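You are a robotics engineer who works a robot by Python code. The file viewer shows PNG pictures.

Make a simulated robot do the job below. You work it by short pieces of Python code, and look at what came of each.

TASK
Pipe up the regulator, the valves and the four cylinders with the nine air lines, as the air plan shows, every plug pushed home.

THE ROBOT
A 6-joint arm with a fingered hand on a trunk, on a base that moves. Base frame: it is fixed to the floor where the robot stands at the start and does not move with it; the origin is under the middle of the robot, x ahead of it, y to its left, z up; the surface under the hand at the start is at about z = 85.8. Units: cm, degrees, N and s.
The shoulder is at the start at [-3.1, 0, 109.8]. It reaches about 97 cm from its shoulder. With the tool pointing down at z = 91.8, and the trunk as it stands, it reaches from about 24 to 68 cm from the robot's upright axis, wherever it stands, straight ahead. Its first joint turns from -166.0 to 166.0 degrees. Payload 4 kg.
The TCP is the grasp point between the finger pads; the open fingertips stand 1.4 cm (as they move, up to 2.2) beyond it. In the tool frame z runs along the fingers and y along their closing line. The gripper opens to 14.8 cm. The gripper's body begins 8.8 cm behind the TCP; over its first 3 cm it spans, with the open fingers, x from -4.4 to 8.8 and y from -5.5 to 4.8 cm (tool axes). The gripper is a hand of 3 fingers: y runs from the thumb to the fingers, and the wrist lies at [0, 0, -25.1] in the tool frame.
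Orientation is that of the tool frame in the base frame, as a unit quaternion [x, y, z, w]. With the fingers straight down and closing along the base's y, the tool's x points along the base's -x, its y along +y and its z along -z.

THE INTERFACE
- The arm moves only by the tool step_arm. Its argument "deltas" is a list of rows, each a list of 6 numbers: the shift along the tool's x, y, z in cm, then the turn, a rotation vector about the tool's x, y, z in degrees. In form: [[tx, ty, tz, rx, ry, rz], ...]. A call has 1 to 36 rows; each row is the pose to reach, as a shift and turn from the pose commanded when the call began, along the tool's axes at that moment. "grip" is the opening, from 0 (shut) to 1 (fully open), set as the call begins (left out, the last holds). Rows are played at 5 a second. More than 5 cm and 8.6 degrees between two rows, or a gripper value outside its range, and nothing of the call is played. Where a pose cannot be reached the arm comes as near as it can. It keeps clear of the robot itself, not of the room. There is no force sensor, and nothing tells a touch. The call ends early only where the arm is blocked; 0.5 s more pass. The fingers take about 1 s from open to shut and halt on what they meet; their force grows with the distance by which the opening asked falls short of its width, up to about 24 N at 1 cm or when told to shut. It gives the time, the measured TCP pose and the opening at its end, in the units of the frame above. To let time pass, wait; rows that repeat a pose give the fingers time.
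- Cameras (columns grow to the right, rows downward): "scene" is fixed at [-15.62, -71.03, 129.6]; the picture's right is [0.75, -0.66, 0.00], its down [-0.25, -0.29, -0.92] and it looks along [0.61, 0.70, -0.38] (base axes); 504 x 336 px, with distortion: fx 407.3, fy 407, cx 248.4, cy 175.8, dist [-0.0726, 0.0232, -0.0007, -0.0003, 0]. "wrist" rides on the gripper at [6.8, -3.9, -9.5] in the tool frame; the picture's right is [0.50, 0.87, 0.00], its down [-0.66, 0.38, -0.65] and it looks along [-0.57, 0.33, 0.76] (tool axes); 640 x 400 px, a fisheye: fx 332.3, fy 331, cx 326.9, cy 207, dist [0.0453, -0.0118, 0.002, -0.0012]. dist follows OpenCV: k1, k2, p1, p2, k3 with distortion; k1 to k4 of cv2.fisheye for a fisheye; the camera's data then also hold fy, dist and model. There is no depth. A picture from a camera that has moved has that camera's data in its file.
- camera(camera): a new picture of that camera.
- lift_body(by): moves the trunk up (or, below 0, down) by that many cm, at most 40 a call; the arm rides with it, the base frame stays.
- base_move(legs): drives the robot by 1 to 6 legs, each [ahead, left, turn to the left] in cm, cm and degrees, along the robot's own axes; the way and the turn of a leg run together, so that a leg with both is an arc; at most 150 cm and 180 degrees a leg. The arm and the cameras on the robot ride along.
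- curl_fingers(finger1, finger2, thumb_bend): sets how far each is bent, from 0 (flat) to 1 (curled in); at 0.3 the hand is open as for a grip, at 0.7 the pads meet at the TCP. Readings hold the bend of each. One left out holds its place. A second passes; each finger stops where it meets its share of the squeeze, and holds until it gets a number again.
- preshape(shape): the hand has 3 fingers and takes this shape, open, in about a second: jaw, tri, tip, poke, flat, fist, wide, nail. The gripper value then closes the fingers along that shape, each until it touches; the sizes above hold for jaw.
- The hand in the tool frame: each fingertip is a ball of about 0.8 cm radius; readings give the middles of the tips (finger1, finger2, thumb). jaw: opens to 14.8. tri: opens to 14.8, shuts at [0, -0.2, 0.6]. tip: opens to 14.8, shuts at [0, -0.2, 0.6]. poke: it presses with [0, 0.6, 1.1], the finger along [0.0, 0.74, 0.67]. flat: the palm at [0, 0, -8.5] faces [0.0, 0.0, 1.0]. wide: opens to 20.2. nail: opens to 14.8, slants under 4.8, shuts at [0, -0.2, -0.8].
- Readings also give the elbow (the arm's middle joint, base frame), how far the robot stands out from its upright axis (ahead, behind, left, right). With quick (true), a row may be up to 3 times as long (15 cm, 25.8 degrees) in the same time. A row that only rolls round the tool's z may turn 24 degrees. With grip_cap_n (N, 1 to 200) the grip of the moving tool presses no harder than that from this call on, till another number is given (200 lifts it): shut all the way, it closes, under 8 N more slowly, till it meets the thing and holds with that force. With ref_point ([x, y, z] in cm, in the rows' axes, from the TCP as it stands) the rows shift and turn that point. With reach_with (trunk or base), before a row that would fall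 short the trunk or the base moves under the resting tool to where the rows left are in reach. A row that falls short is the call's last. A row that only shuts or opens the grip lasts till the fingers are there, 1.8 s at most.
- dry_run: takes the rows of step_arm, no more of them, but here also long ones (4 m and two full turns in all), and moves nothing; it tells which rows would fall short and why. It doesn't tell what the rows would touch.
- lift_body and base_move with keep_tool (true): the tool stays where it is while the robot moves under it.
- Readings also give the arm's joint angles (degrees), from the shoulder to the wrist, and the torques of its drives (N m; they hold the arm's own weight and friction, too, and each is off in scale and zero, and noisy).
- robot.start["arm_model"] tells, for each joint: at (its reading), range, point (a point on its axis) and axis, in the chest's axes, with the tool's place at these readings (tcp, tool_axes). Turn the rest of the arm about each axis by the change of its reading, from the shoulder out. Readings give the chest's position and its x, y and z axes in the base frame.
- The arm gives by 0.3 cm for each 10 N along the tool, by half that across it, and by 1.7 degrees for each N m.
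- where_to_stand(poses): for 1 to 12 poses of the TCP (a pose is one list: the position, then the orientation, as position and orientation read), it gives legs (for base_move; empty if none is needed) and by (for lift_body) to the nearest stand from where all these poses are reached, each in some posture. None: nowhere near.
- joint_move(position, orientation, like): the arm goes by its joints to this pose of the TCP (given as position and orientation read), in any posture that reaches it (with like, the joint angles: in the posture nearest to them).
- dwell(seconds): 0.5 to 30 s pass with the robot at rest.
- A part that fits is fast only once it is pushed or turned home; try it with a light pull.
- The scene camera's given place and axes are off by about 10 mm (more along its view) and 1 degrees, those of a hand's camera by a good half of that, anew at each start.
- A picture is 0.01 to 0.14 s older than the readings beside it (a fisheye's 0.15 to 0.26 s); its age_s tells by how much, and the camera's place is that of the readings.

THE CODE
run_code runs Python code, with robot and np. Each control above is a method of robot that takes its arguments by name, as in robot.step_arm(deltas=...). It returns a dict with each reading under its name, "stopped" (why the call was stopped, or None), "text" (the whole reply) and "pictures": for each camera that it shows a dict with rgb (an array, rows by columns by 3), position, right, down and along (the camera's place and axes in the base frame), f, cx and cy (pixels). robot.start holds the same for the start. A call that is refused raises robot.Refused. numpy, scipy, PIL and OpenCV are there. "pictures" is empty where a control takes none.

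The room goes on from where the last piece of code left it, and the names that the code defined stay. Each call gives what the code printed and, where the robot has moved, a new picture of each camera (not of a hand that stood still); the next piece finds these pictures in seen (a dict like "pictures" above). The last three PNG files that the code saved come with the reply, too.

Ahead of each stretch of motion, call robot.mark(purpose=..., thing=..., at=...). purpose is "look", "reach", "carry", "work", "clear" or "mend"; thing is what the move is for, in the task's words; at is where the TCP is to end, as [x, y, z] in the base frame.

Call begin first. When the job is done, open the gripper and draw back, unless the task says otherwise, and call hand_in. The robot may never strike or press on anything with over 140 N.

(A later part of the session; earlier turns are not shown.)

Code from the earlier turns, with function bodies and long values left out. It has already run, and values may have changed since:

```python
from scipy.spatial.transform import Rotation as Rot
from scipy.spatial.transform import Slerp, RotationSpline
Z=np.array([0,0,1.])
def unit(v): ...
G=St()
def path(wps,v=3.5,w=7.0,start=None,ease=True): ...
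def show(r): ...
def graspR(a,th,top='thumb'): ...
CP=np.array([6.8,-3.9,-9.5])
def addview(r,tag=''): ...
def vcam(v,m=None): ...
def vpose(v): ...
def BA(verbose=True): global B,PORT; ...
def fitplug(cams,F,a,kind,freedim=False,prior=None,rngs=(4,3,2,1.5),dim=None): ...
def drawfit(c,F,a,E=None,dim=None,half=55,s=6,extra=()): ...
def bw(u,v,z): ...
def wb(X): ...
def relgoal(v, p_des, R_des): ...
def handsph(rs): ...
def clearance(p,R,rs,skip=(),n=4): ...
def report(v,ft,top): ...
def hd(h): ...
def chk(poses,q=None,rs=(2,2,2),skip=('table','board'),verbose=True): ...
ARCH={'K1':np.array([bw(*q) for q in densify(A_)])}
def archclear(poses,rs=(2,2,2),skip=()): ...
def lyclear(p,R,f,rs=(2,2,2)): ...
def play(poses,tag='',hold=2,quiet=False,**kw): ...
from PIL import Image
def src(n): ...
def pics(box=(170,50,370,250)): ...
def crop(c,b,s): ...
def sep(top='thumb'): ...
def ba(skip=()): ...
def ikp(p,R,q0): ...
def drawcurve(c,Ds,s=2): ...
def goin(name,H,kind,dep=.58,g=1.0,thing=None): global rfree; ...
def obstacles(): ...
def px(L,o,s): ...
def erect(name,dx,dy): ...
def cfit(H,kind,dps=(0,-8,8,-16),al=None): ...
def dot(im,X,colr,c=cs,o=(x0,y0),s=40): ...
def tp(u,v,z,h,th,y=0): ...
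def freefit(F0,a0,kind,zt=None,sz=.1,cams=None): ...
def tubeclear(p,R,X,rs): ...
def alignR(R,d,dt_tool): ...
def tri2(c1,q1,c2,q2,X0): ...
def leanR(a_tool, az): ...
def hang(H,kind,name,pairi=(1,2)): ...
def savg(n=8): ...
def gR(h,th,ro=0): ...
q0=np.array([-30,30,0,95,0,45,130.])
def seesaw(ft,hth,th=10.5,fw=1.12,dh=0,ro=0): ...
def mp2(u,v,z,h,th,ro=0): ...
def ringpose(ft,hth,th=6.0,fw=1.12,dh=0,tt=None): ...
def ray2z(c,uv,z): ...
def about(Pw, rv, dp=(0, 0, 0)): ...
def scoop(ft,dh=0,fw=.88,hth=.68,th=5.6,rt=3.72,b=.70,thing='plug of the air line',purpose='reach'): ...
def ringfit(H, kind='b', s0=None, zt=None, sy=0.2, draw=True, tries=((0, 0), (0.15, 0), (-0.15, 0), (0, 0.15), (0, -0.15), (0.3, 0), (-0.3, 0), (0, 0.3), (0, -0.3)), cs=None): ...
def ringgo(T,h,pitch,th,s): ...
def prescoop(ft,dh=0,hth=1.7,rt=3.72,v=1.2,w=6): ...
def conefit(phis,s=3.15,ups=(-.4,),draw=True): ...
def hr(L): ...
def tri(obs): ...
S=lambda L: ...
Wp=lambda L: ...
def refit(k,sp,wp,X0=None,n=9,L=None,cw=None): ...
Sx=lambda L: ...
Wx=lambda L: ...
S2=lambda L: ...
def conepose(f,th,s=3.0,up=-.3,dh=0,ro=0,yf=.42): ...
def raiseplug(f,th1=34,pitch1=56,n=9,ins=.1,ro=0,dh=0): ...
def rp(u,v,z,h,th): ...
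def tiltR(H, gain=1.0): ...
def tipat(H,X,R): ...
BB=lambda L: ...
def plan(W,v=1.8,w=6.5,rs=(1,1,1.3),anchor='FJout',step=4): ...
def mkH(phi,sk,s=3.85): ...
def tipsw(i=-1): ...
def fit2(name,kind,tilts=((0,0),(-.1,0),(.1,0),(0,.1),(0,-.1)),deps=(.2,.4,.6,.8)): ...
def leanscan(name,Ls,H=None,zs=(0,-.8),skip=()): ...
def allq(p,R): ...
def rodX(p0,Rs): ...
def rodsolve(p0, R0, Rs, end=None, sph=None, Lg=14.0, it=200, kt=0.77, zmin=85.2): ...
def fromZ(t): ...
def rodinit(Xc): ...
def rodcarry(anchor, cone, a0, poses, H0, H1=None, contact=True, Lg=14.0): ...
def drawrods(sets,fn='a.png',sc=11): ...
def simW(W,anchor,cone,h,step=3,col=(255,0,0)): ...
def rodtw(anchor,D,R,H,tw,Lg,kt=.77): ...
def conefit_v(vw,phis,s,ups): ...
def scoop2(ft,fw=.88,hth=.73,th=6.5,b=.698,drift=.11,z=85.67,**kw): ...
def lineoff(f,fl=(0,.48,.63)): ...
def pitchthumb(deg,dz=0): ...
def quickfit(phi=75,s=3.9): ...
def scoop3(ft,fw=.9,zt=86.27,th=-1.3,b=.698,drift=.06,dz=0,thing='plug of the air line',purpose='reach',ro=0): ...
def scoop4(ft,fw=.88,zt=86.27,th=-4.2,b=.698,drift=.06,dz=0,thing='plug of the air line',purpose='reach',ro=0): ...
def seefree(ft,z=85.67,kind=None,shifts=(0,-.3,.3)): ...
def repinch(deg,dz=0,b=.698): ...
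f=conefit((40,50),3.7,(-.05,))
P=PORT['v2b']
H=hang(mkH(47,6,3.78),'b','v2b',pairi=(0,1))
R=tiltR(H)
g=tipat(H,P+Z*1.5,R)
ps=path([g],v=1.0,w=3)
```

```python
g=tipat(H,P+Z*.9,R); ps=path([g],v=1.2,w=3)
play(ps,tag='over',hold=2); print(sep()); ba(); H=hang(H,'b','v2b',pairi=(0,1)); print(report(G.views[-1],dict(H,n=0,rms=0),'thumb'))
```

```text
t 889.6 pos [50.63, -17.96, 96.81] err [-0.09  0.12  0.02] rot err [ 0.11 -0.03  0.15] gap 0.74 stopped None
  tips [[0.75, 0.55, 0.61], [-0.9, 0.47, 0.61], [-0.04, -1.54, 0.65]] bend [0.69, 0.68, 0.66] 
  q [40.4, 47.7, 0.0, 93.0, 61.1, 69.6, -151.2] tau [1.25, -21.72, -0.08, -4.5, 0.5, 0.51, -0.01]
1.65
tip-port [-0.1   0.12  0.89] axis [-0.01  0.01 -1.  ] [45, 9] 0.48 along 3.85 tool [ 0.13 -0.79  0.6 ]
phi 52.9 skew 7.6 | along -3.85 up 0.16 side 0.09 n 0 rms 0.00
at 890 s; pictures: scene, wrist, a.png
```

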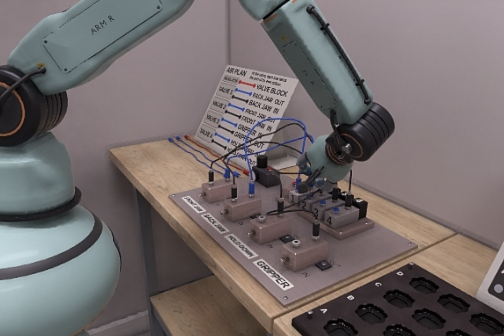

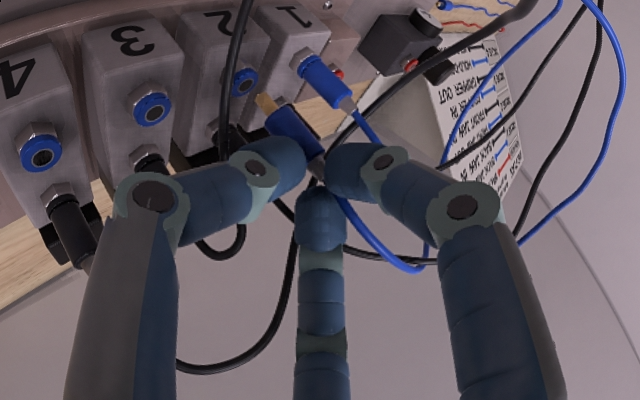

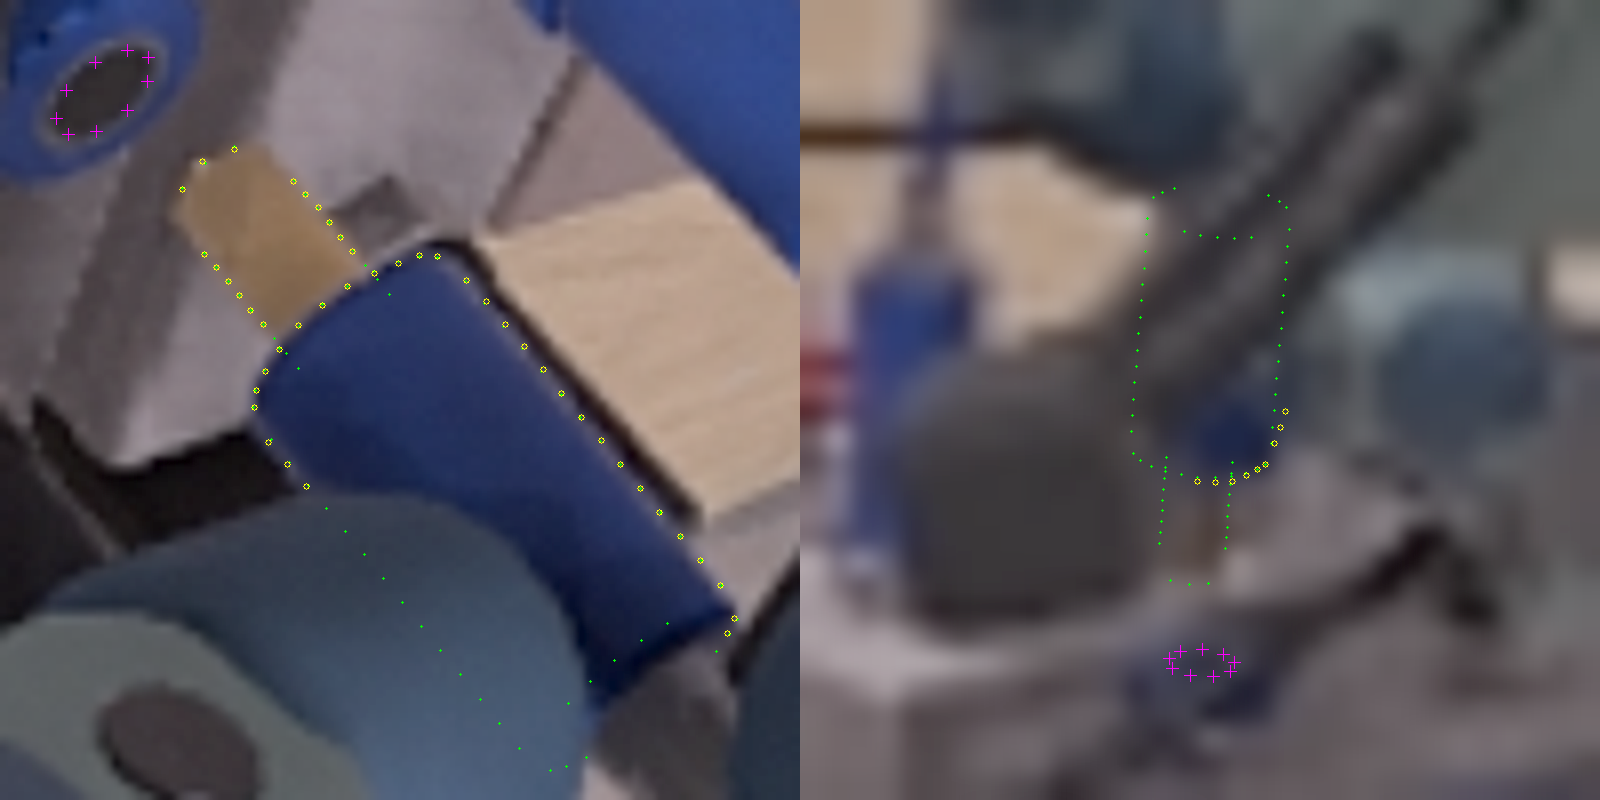

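```python
p,R=vpose(G.views[-1])
for dz in (0,1.5,2.5): print(clearance(p-Z*dz,R,(1,1,1.5),skip=('c_v2b',),n=4))
print(wb(p+R.apply(CP)))
f=goin('v2b',H,'b',dep=.62,g=1.0); print([np.round(wb(t-P),2) for t in tipsw()])
```

```text
[(2.85, 'th.1', 'c_v3b'), (2.89, 'th.2', 'P_v2k'), (2.94, 'th.1', 'P_v3k'), (3.64, 'th.0', 'c_v4b')]
[(1.36, 'th.1', 'c_v3b'), (1.91, 'f2.2', 'P_v2k'), (2.26, 'th.0', 'c_v4b'), (2.42, 'th.1', 'V3')]
[(0.37, 'th.1', 'c_v3b'), (1.3, 'f2.2', 'P_v2k'), (1.41, 'th.0', 'c_v4b'), (1.42, 'th.1', 'V3')]
[ 43.75 -17.14  98.44]
t 891.9 pos [50.79, -18.13, 95.37] err [-0.01  0.08  0.09] rot err [ 0.1  -0.13  0.1 ] gap 0.62 stopped None
  tips [[0.76, 0.42, 0.51], [-0.51, 0.09, 0.5], [-0.04, -1.54, 0.65]] bend [0.7, 0.71, 0.66] 
  q [40.4, 49.5, 0.0, 92.3, 61.5, 69.1, -152.2] tau [0.91, -21.16, -0.03, -4.56, 0.21, 0.17, 0.01]
[0.06 0.21 1.82] 1.31
gap 0.88 axis [ 0.1 -0.  -1. ] tilt 5.5 at port [ 0.05 -0.07] [35] rms 0.55 sd [0.09 0.06 0.08 0.08 0.09] | tool F [ 0.54 -2.22  2.93] [ 0.03 -0.79  0.61]
[array([-0.77, -0.28,  4.38]), array([ 0.44, -0.8 ,  4.28]), array([-0.06, -1.54,  2.83])]
at 893 s; pictures: scene, wrist, a.png, b.png
```

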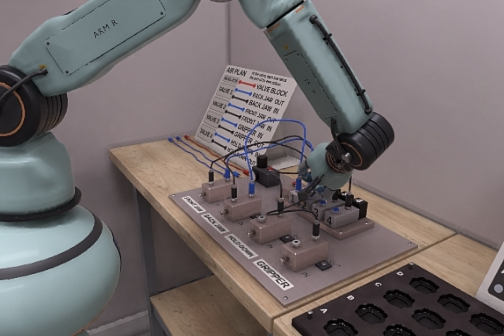

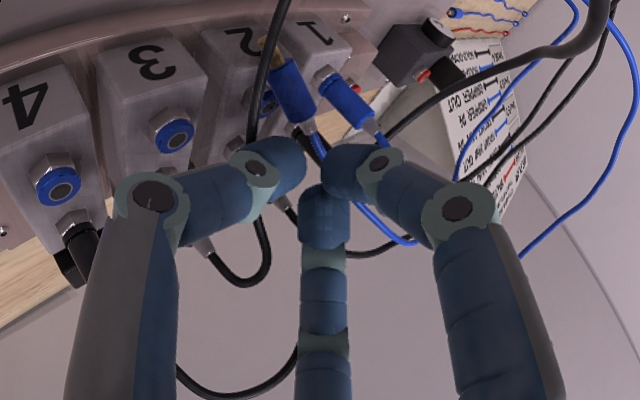

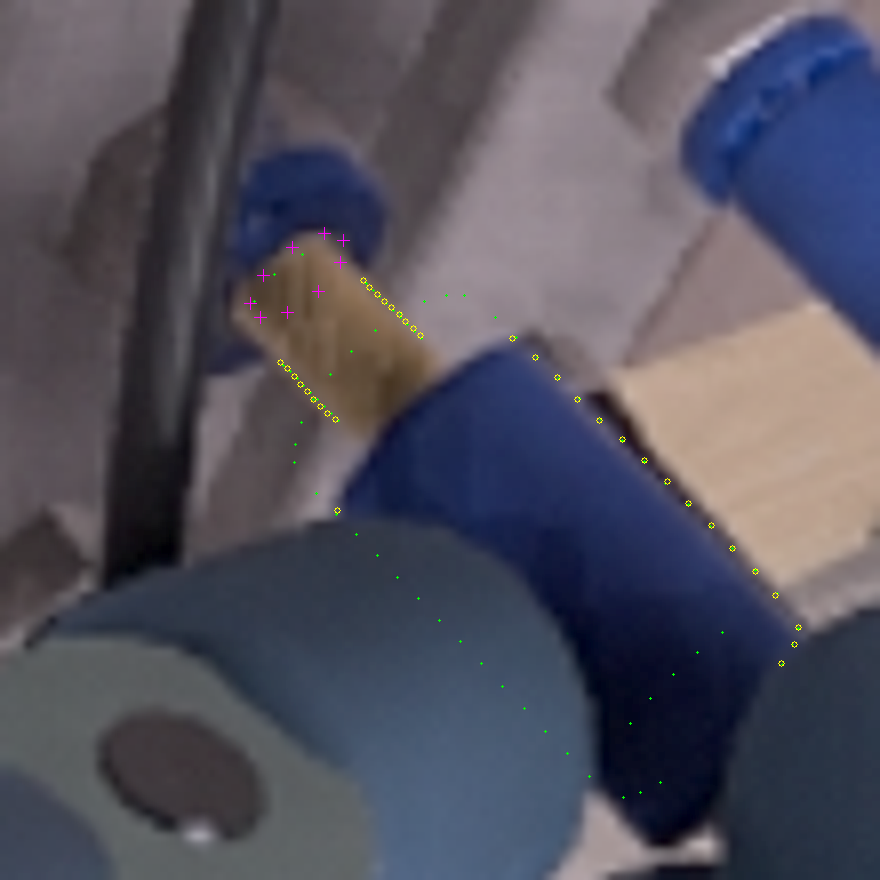

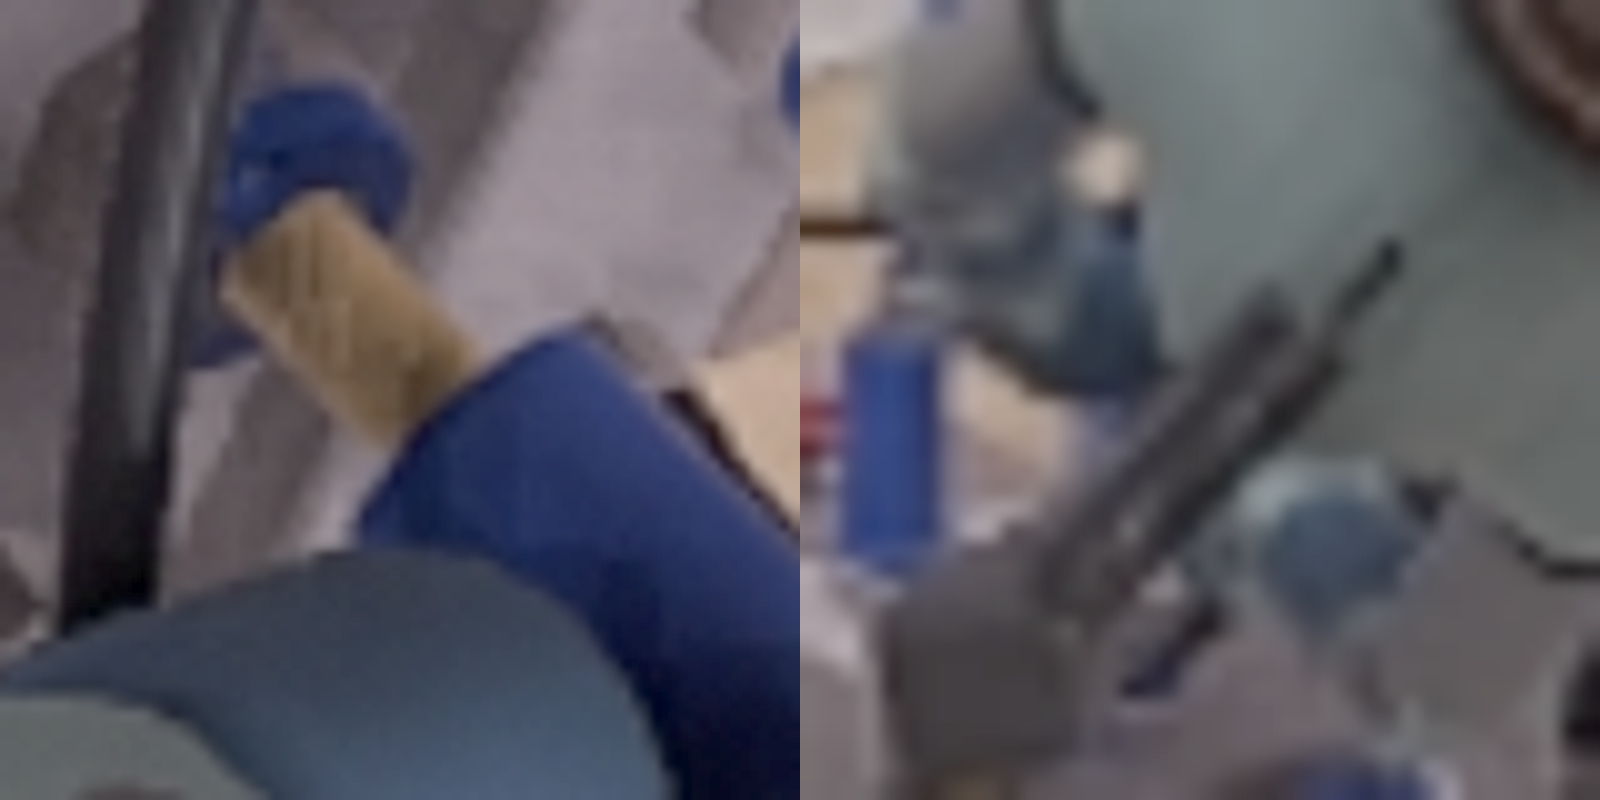

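```python
addview(G.r,'look'); pics((250,120,370,240)); cs=savg(16); Image.fromarray(crop(cs,(270,150,350,230),12)).save('c.png')
```

```text
at 893 s; pictures: w.png, s.png, c.png
```

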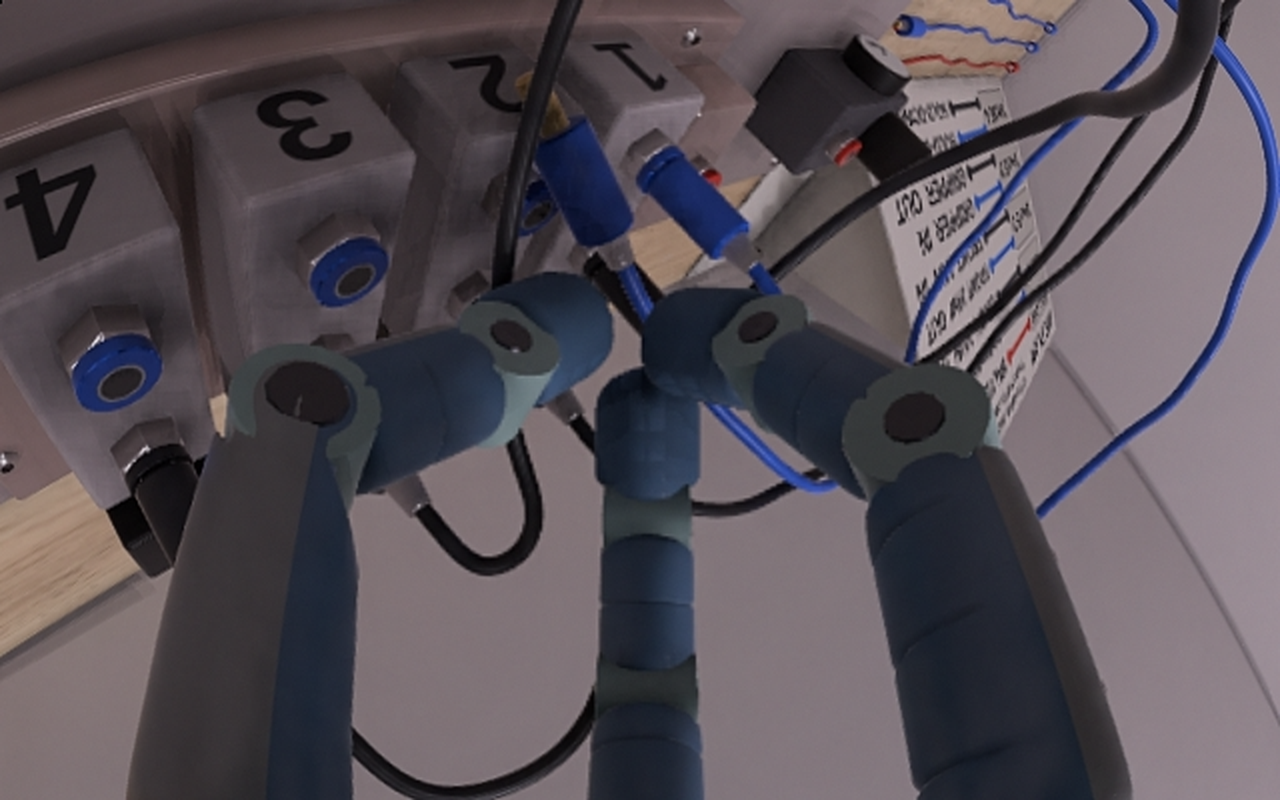

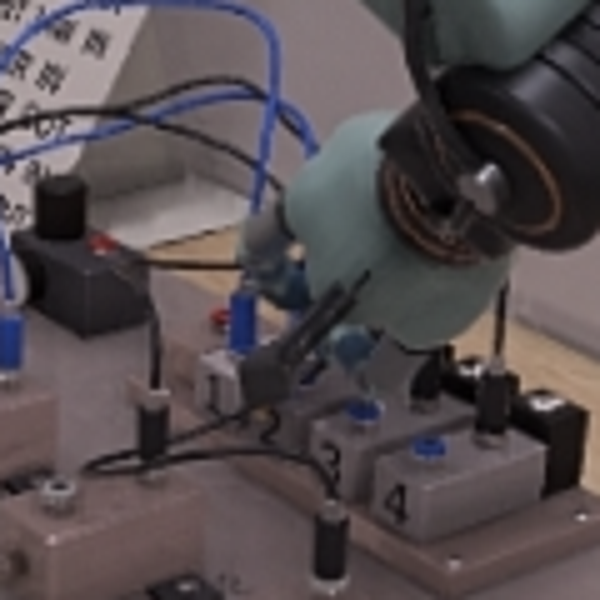

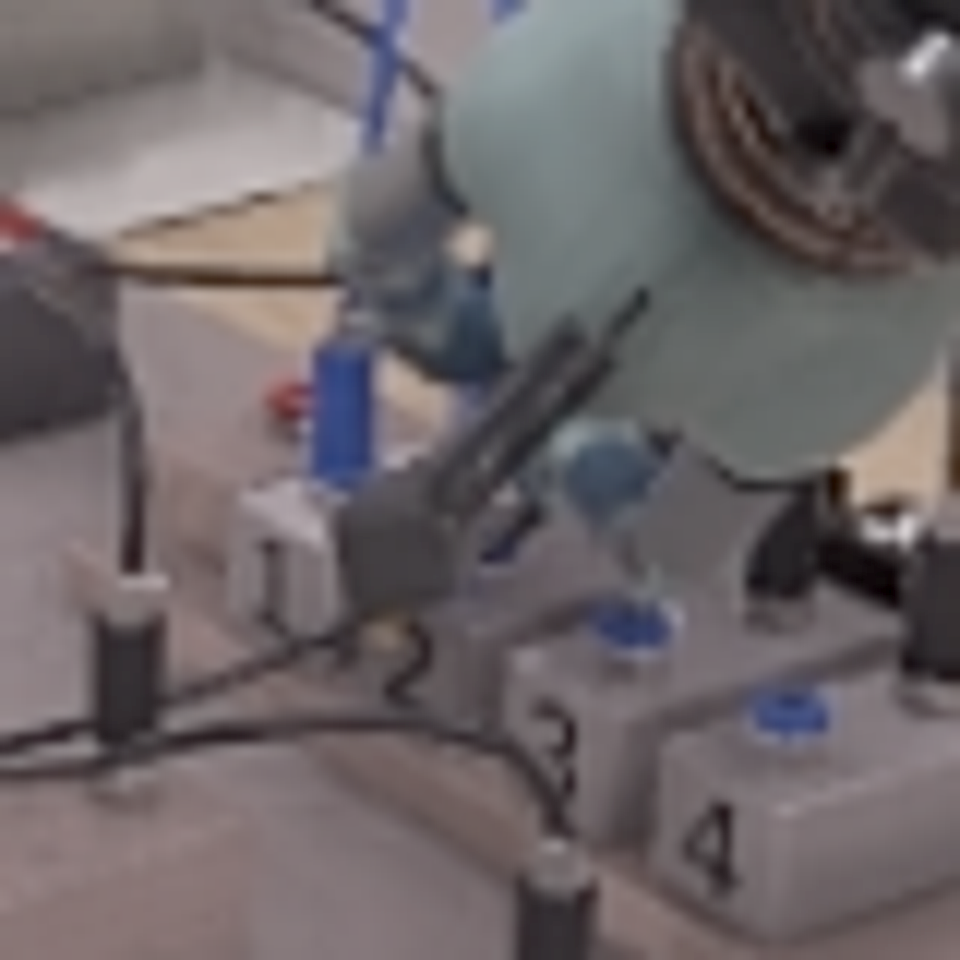

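```python
c=vcam(G.views[-1]); T,e=tri([(c,(527/2-.25,80/2-.25)),(cs,(270+385/12-.5,150+637/12-.5))]); print(wb(T),e)
def onray(c,uv,X,d):
    A=ray2z(c,uv,80); o=np.array(c['position']); r=unit(A-o); b=(X-o)@r; h=d*d-(np.linalg.norm(X-o)**2-b*b); return [o+r*(b+s*np.sqrt(max(h,0))) for s in (-1,1)]
for C in onray(c,(625/2,268/2),T,4.42):
    a=unit(T-C); q=fitplug([c],T-a*1.2,a,'b',prior=lambda F,a:np.repeat((F+a*1.2-T)/.2,2),rngs=(5,3,2,1.5)); print(wb(C),'F',wb(q['F']),'a',wb(q['a']),q['n'],q['rms'])
    if 'q0' not in globals() or q0 is None or True: globals().setdefault('qs',[]); qs.append(q)
q=max(qs[-2:],key=lambda q:q['n'][0]/(.5+q['rms'])); Image.fromarray(np.hstack([drawfit(c,q['F'],q['a'],q['E'][0],None,66,6)[:790,:790],drawfit(cs,q['F'],q['a'],None,None,20,20)[:790,:790]])).save('a.png')
print([np.round(wb(t),2) for t in tipsw()],'cone',wb(q['F']-q['a']*3.22)); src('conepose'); print([ (n,lo,hi) for n,lo,hi in obstacles() if n[0]=='V'])
```

```text
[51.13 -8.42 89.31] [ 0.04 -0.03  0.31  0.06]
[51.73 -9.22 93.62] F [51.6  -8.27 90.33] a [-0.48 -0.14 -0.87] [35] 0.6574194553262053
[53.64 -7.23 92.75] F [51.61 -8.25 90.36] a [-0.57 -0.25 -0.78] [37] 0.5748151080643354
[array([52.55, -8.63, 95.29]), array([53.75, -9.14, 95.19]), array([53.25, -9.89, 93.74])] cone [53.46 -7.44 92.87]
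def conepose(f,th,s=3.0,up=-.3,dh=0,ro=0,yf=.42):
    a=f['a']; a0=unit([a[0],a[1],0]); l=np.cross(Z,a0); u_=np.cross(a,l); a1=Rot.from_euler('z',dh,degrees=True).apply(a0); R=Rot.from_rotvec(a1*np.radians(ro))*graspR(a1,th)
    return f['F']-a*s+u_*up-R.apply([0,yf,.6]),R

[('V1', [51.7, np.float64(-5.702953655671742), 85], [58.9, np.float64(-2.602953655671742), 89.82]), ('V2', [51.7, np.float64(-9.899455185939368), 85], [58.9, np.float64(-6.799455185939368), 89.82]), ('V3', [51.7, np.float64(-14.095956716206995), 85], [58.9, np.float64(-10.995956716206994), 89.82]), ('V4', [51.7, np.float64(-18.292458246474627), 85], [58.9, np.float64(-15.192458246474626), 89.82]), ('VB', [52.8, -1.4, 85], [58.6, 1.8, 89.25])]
at 893 s; pictures: a.png
```

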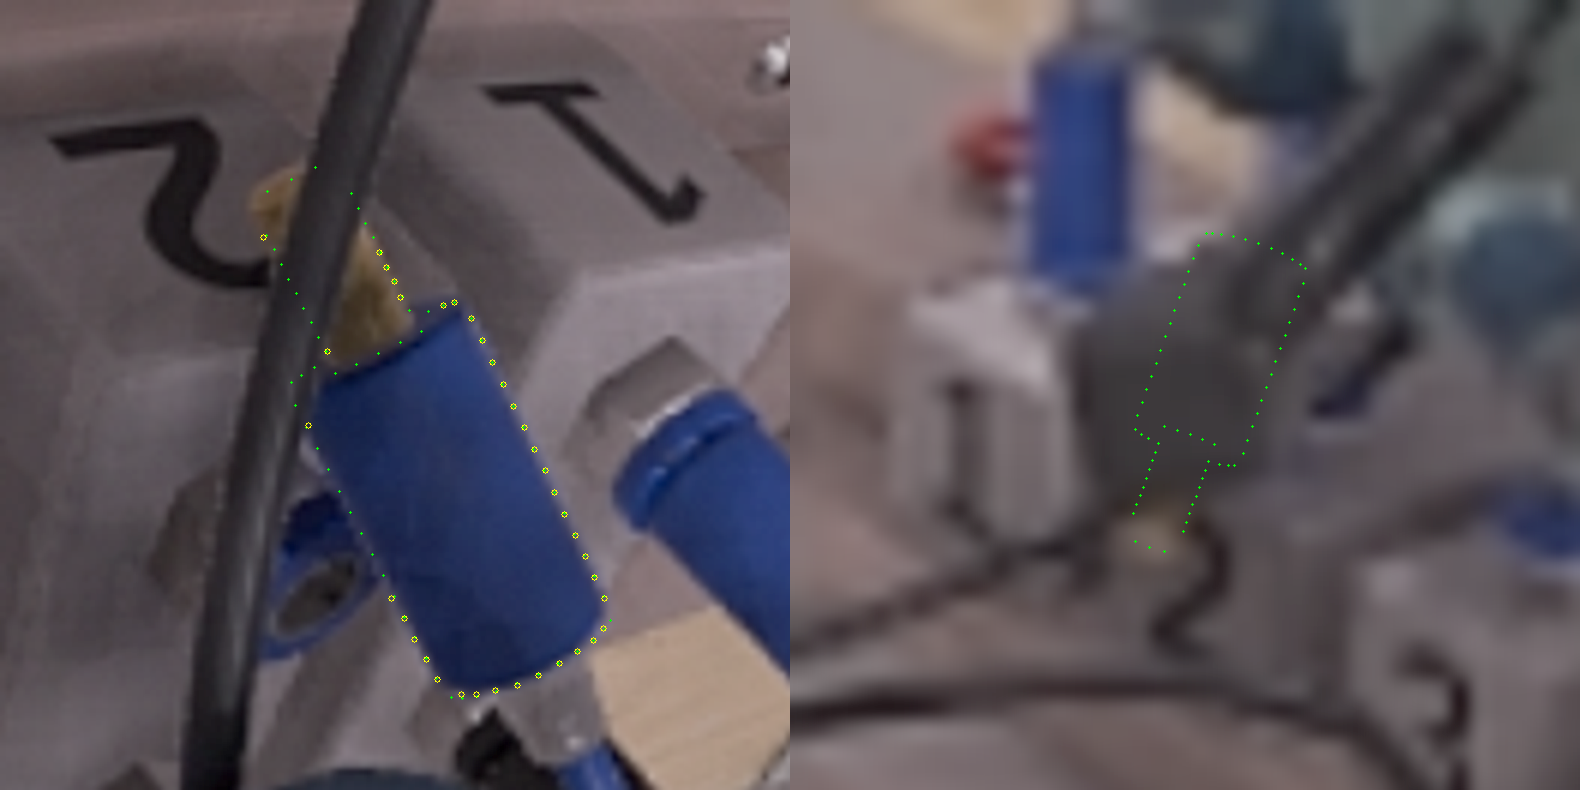

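```python
fq=fitplug([c],q['F'],q['a'],'b',prior=lambda F,a:np.repeat((F+a*1.1-T)/.15,2),rngs=(2,1.5)); print(wb(fq['F']),wb(fq['a']),fq['n'],fq['rms'],fq['sd'])
Image.fromarray(crop(cs,(215,110,335,190),12)).save('s.png')
Image.fromarray(drawcurve(c,[ARCH[k] for k in ARCH])).save('w.png')
```

```text
[51.54 -8.34 90.4 ] [-0.59 -0.27 -0.76] [42] 0.7923627388036119 [0.03 0.03 0.02 0.03 0.03]
at 893 s; pictures: s.png, w.png
```

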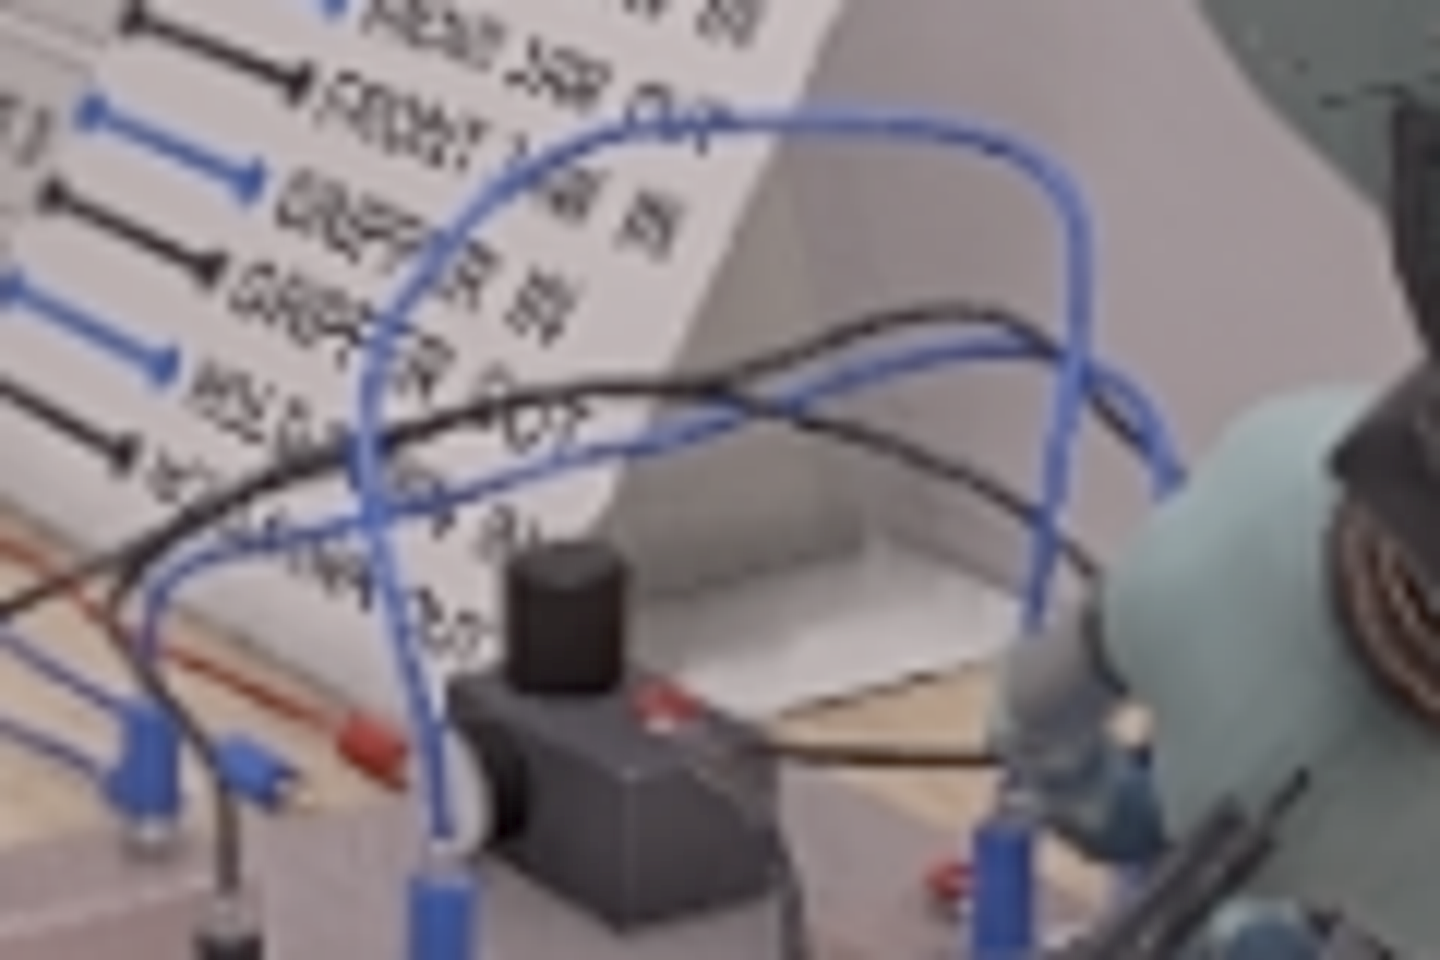

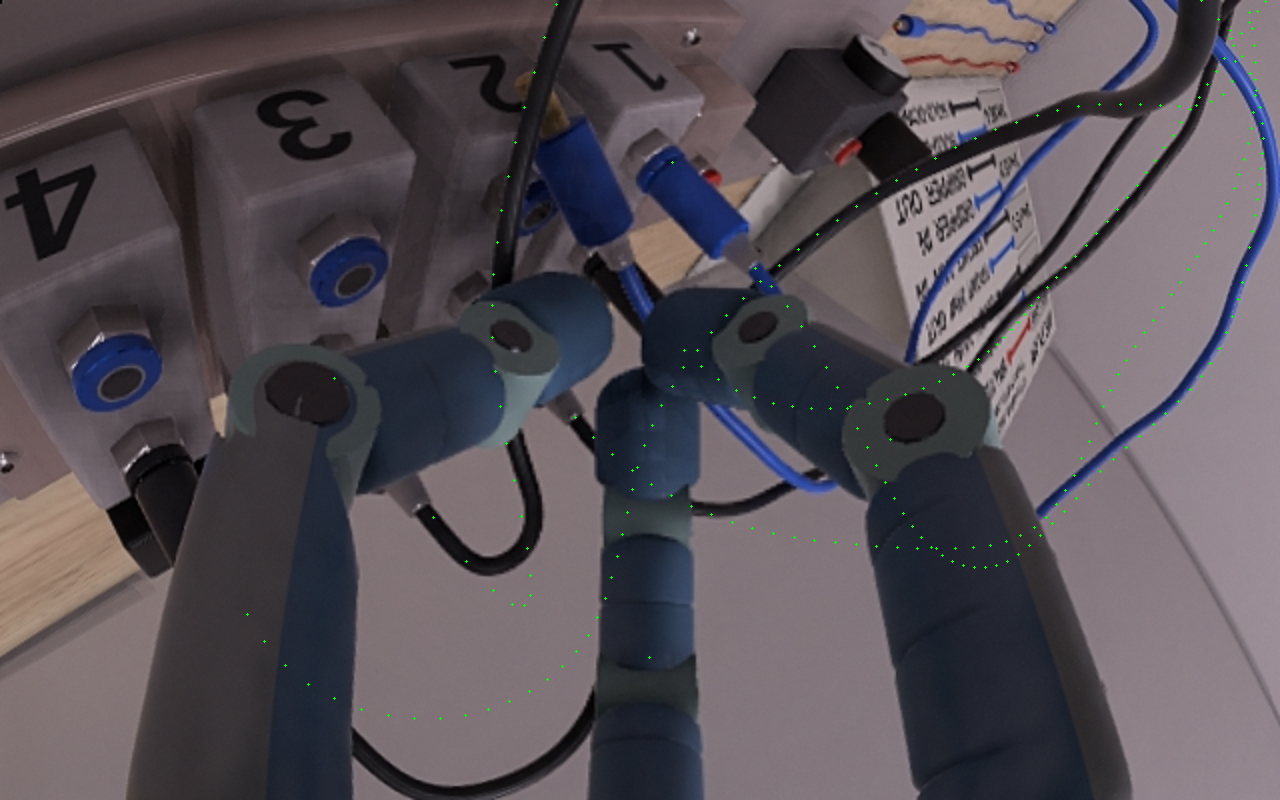

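```python
fq=dict(F=bw(51.58,-8.3,90.38),a=unit(bw(-.57,-.25,-.78)))
refit('K2',px([(20,612),(200,515),(360,440),(560,395),(720,385),(850,335),(960,310),(1040,340),(1140,445)],(215,110),12),Wp([(590,445),(700,510),(760,503),(815,475),(970,370),(1080,255),(1160,165),(1205,100)]),L=39)
def pinchpose(f,h,th,s=3.7,up=-.1,ro=0):
    R=Rot.from_rotvec(hd(h)*np.radians(ro))*graspR(hd(h),th); at=R.inv().apply(f['a']); u_=unit([0,-at[2],at[1]])
    return f['F']-f['a']*s+R.apply(u_*up-np.array([0,.47,.63])),R
def tplug(f,R): at=R.inv().apply(f['a']); return np.degrees(np.arctan2(-at[1],at[2])),np.degrees(np.arcsin(at[0]))
for h in (200,215,230,245):
    for th in (-10,-25,-40):
        for ro in (0,):
            p,R=pinchpose(fq,h,th,ro=ro); rs=(1.45,1.45,2.9)
            qq=ikp(p,R,G.r['joint angles']); print(h,th,ro,'phi %.0f skew %.0f'%tplug(fq,R),np.round(qq[3:7]),clearance(p,R,rs,n=2),[a[:3] for a in archclear([(p,R)],rs)[:3]],lyclear(p,R,fq,rs))
```

```text
rms 0.49 length 39.1
K2 [(38, 11, 94), (39, 9, 97), (41, 8, 98), (44, 7, 99), (48, 7, 100), (51, 6, 100), (54, 5, 100), (57, 4, 101), (58, 2, 101), (58, -2, 100), (58, -5, 99), (58, -7, 97), (57, -8, 94)]
200 -10 0 phi 49 skew -2 [103.  13.  30. -41.] [(-0.43, 'f1.2', 'P_v1b'), (0.54, 'f2.2', 'P_v2k')] [(-1.2, 'f1.1', 'B1'), (-0.4, 'f1.1', 'K4'), (0.6, 'f2.1', 'K3')] (0.17, 'f1.2')
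200 -25 0 phi 64 skew -2 [114.  63.  17. -93.] [(-0.26, 'f1.2', 'P_v1b'), (0.9, 'f2.2', 'P_v2k')] [(-0.6, 'f1.1', 'B1'), (-0.0, 'f1.1', 'K4'), (0.4, 'f2.1', 'K3')] (-0.04, 'th.2')
200 -40 0 phi 79 skew -2 [ 123.  118.   29. -151.] [(-0.14, 'f1.2', 'P_v1b'), (0.45, 'th.2', 'V2')] [(-0.3, 'f1.1', 'B1'), (-0.1, 'th.1', 'K3'), (0.3, 'palm', 'K4')] (-0.85, 'th.2')
215 -10 0 phi 48 skew 7 [101.  16.  33. -59.] [(-0.34, 'f1.2', 'P_v1b'), (-0.04, 'f2.1', 'P_v2k')] [(-0.5, 'f1.1', 'B1'), (0.0, 'f1.1', 'K4'), (0.1, 'f2.1', 'K2')] (0.15, 'f2.2')
215 -25 0 phi 63 skew 7 [ 110.   56.   26. -101.] [(-0.07, 'f1.2', 'P_v1b'), (0.35, 'f2.2', 'P_v2k')] [(-0.1, 'f1.1', 'B1'), (0.1, 'th.2', 'K3'), (0.5, 'f1.1', 'K4')] (0.02, 'th.2')
215 -40 0 phi 78 skew 7 [ 117.   92.   35. -142.] [(0.22, 'f1.2', 'P_v1b'), (0.25, 'th.2', 'c_v2b')] [(-0.7, 'th.2', 'K3'), (0.4, 'f1.1', 'B1'), (0.9, 'f1.1', 'K4')] (-0.73, 'th.2')
230 -10 0 phi 46 skew 16 [ 99.  18.  37. -76.] [(-0.28, 'f2.1', 'P_v2k'), (0.06, 'f1.2', 'P_v1b')] [(-0.3, 'f2.1', 'K2'), (0.2, 'f1.1', 'B1'), (0.2, 'th.2', 'K3')] (0.08, 'f2.2')
230 -25 0 phi 61 skew 16 [ 105.   48.   35. -109.] [(-0.03, 'f2.2', 'P_v2k'), (0.41, 'f1.2', 'P_v1b')] [(-0.4, 'th.2', 'K3'), (0.0, 'f2.1', 'K2'), (0.6, 'f1.1', 'B1')] (0.06, 'f2.2')
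230 -40 0 phi 76 skew 16 [ 108.   73.   43. -137.] [(-0.1, 'th.2', 'c_v2b'), (0.2, 'f2.2', 'P_v2k')] [(-1.0, 'th.2', 'K3'), (0.2, 'cam', 'K4'), (0.4, 'f2.2', 'K2')] (-0.29, 'th.2')
245 -10 0 phi 41 skew 24 [ 96.  18.  41. -91.] [(-0.33, 'f2.2', 'P_v2k'), (0.64, 'f1.2', 'P_v1b')] [(-0.6, 'f2.1', 'K2'), (-0.2, 'th.2', 'K3'), (0.6, 'f2.1', 'K4')] (0.0, 'f2.2')
245 -25 0 phi 56 skew 24 [  98.   41.   43. -116.] [(-0.23, 'f2.2', 'P_v2k'), (0.63, 'th.2', 'c_v2b')] [(-0.8, 'th.2', 'K3'), (-0.3, 'f2.1', 'K2'), (1.2, 'f1.2', 'B1')] (-0.03, 'f2.2')
245 -40 0 phi 71 skew 24 [  99.   58.   52. -135.] [(-0.12, 'th.2', 'c_v2b'), (-0.08, 'f2.2', 'P_v2k')] [(-0.6, 'th.2', 'K3'), (-0.1, 'f2.1', 'K2'), (1.4, 'f1.2', 'B1')] (-0.05, 'f2.2')
at 893 s; pictures: none, as the robot has not moved
```

```python
out=[]
for s in (3.6,3.9):
  for h in range(205,246,5):
    for th in (-10,-15,-20,-25,-30):
        for ro in (-16,-8,0,8,16):
            p,R=pinchpose(fq,h,th,s=s,ro=ro); ph,sk=tplug(fq,R)
            for rt in (2.2,2.6,3.0):
                rs=(1.45,1.45,rt); cl=clearance(p,R,rs,n=1)[0]; S_,N_=handsph(rs); ti=[i for i,n in enumerate(N_) if n.startswith('th')]
                X=p+R.apply(S_[ti,:3])-fq['F']; ss=-(X@fq['a']); rr=np.linalg.norm(X+np.outer(ss,fq['a']),axis=1); tc=(np.hypot(np.maximum(np.maximum(-ss,ss-2.32),0),np.maximum(rr-.63,0))-S_[ti,3]).min()
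                if abs(sk)<14: out.append((round(min(cl[0],tc),2),s,h,th,ro,rt,round(ph),round(sk),cl,round(tc,2)))
out.sort(reverse=True)
for s in (3.6,3.9):
  for o in [o for o in out if o[1]==s][:6]: p,R=pinchpose(fq,o[2],o[3],s=o[1],ro=o[4]); print(o,[a[:3] for a in archclear([(p,R)],(1.45,1.45,o[5]))[:3]])
```

```text
(np.float64(0.31), 3.6, 205, -20, -16, 3.0, 60, -12, (0.36, 'f1.2', 'P_v1b'), np.float64(0.31)) [(-1.0, 'f2.0', 'K3'), (-0.1, 'f1.1', 'B1'), (0.6, 'f1.2', 'K4')]
(0.29, 3.6, 205, -15, -16, 3.0, 55, -12, (0.29, 'f1.2', 'P_v1b'), np.float64(0.54)) [(-0.6, 'f2.0', 'K3'), (-0.2, 'f1.1', 'B1'), (0.5, 'f1.1', 'K4')]
(0.29, 3.6, 205, -15, -16, 2.6, 55, -12, (0.29, 'f1.2', 'P_v1b'), np.float64(0.3)) [(-0.6, 'f2.0', 'K3'), (-0.2, 'f1.1', 'B1'), (0.5, 'f1.1', 'K4')]
(0.23, 3.6, 210, -20, -16, 3.0, 59, -9, (0.23, 'f2.2', 'P_v2k'), np.float64(0.3)) [(-0.6, 'f2.0', 'K3'), (-0.0, 'f1.1', 'B1'), (0.6, 'f2.1', 'K2')]
(0.19, 3.6, 205, -10, -16, 3.0, 50, -12, (0.19, 'f2.2', 'P_v2k'), np.float64(0.76)) [(-0.4, 'f1.1', 'B1'), (-0.2, 'f2.0', 'K3'), (0.4, 'f1.1', 'K4')]
(0.19, 3.6, 205, -10, -16, 2.6, 50, -12, (0.19, 'f2.2', 'P_v2k'), np.float64(0.49)) [(-0.4, 'f1.1', 'B1'), (-0.2, 'f2.0', 'K3'), (0.4, 'f1.1', 'K4')]
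(np.float64(0.31), 3.9, 205, -20, -16, 3.0, 60, -12, (0.37, 'f2.2', 'P_v2k'), np.float64(0.31)) [(-0.8, 'f2.0', 'K3'), (-0.1, 'f1.1', 'B1'), (0.6, 'f1.2', 'K4')]
(0.25, 3.9, 205, -15, -16, 3.0, 55, -12, (0.25, 'f2.2', 'P_v2k'), np.float64(0.54)) [(-0.4, 'f2.0', 'K3'), (-0.3, 'f1.1', 'B1'), (0.5, 'f1.2', 'K4')]
(0.25, 3.9, 205, -15, -16, 2.6, 55, -12, (0.25, 'f2.2', 'P_v2k'), np.float64(0.3)) [(-0.4, 'f2.0', 'K3'), (-0.3, 'f1.1', 'B1'), (0.5, 'f1.2', 'K4')]
(0.16, 3.9, 210, -20, -8, 3.0, 58, -2, (0.16, 'f1.2', 'P_v1b'), np.float64(0.27)) [(-0.3, 'f1.1', 'B1'), (0.1, 'f2.0', 'K3'), (0.4, 'f1.1', 'K4')]
(0.16, 3.9, 210, -20, -16, 3.0, 59, -9, (0.16, 'f2.1', 'P_v2k'), np.float64(0.3)) [(-0.4, 'f2.0', 'K3'), (-0.1, 'f1.1', 'B1'), (0.4, 'f2.1', 'K2')]
(0.13, 3.9, 205, -10, -16, 3.0, 50, -12, (0.13, 'f2.1', 'P_v2k'), np.float64(0.76)) [(-0.5, 'f1.1', 'B1'), (-0.0, 'f2.0', 'K3'), (0.4, 'f1.2', 'K4')]
at 893 s; pictures: none, as the robot has not moved
```

```python
cone=fq['F']-fq['a']*3.22
X0=[PORT['FJout']+Z*3.25,bw(44,11,96.5),bw(49,10,97),bw(54,7,98.5),bw(57.5,2,100.5),bw(57.5,-3,101),bw(56,-6,98),cone-fq['a']*1.5,cone]
spx=px([(150,650),(160,590),(230,545),(370,515),(560,460),(700,430),(800,395),(920,355),(1020,345),(1100,375),(1150,420),(1175,480)],(215,110),12)
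wpx=Wp([(628,275),(645,310),(712,405),(760,450),(800,480),(830,485),(915,340),(935,280),(1010,190),(1090,105),(1150,40)])
refit('B2',spx,wpx,X0=X0,n=11,L=39)
rs=(1.5,1.5,2.9); pre=pinchpose(fq,212,-20,s=4.0,up=1.8,ro=-10); v0=G.views[-1]; g=relgoal(v0,*pre)
mid=(G.p*.5+g[0]*.5+Z*1.0+bw(-.3,-.3,0),Slerp([0,1],Rot.concatenate([G.R,g[1]]))(.5))
ps=path([mid,g],v=.9,w=5); chk(ps,rs=rs); print(archclear(ps,rs)[:5]); print([lyclear(p,R,fq,rs)[0] for p,R in ps])
print(archclear([pinchpose(fq,212,-20,s=3.7,up=-.1,ro=-10)],rs)[:5])
```

```text
rms 0.39 length 39.1
B2 [(43, 11, 94), (44, 10, 97), (48, 11, 96), (51, 11, 96), (54, 11, 97), (56, 9, 97), (58, 7, 99), (58, 4, 100), (59, 1, 100), (58, -2, 99), (57, -4, 98), (55, -6, 95), (53, -7, 93)]
rows 13 end q [ 29.  36.   0. 103.  39.  39. -80.] min margin [124.  69.  99.  43. 103.  48.  22.] min q6 39 max step 8 err 0.02 clear ((0.66, 'th.1', 'c_v3b'), 0)
[(-0.4, 'th.2', 'K3', 0), (1.1, 'f1.2', 'B2', 12), (1.3, 'f1.1', 'B1', 12), (1.9, 'f2.2', 'K2', 0), (2.3, 'f1.2', 'K4', 12)]
[1.26, 1.42, 1.56, 1.67, 1.74, 1.77, 1.77, 1.72, 1.63, 1.51, 1.35, 1.09, 0.96]
[(-0.2, 'f1.1', 'B1', 0), (-0.1, 'f2.0', 'K3', 0), (0.2, 'f1.2', 'B2', 0), (0.4, 'f2.1', 'K2', 0), (0.5, 'f1.1', 'K4', 0)]
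at 893 s; pictures: none, as the robot has not moved
```

```python
robot.mark(purpose='mend',thing='blue plug leaning on valve 2',at=pinchpose(fq,212,-20,ro=-10)[0].tolist())
play(ps,tag='pre',hold=1,quiet=True); r=robot.curl_fingers(finger1=.664,finger2=.664,thumb_bend=.59); G.r=r; addview(r,'pre'); show(r); ba()
c0=vcam(v0); c=vcam(G.views[-1]); cs=savg(16)
for cams in ([c],[c,c0],[c,c0,cs]):
    q=fitplug(cams,fq['F'],fq['a'],'b',rngs=(5,3,2,1.5)); print(wb(q['F']),wb(q['a']),q['n'],'%.2f'%q['rms'],q['sd'])
Image.fromarray(np.hstack([drawfit(c,q['F'],q['a'],q['E'][0],None,66,6)[:790,:790],drawfit(cs,q['F'],q['a'],None,None,20,20)[:790,:790]])).save('a.png'); pics((250,120,370,240))
```

```text
t 896.9 pos [50.17, -17.19, 95.09] err [0.09 0.06 0.14] rot err [-0.01  0.26 -0.17] gap 2.38 stopped None
  tips [[1.23, 0.75, 0.56], [-1.28, 0.8, 0.59], [-0.02, -2.89, 0.65]] bend [0.66, 0.66, 0.59] 
  q [28.6, 35.3, 0.0, 103.1, 38.8, 39.3, -79.7] tau [0.95, -19.7, -0.02, -5.56, 0.25, 0.02, 0.01]
[51.49 -8.35 90.38] [-0.59 -0.34 -0.73] [54] 0.35 [0.03 0.01 0.05 0.   0.02]
[51.52 -8.35 90.38] [-0.63 -0.34 -0.7 ] [50, 35] 0.92 [0.01 0.   0.01 0.   0.01]
[51.52 -8.34 90.39] [-0.63 -0.34 -0.7 ] [47, 37, 26] 0.85 [0.01 0.   0.01 0.   0.01]
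at 897 s; pictures: scene, wrist, a.png, w.png, s.png
```

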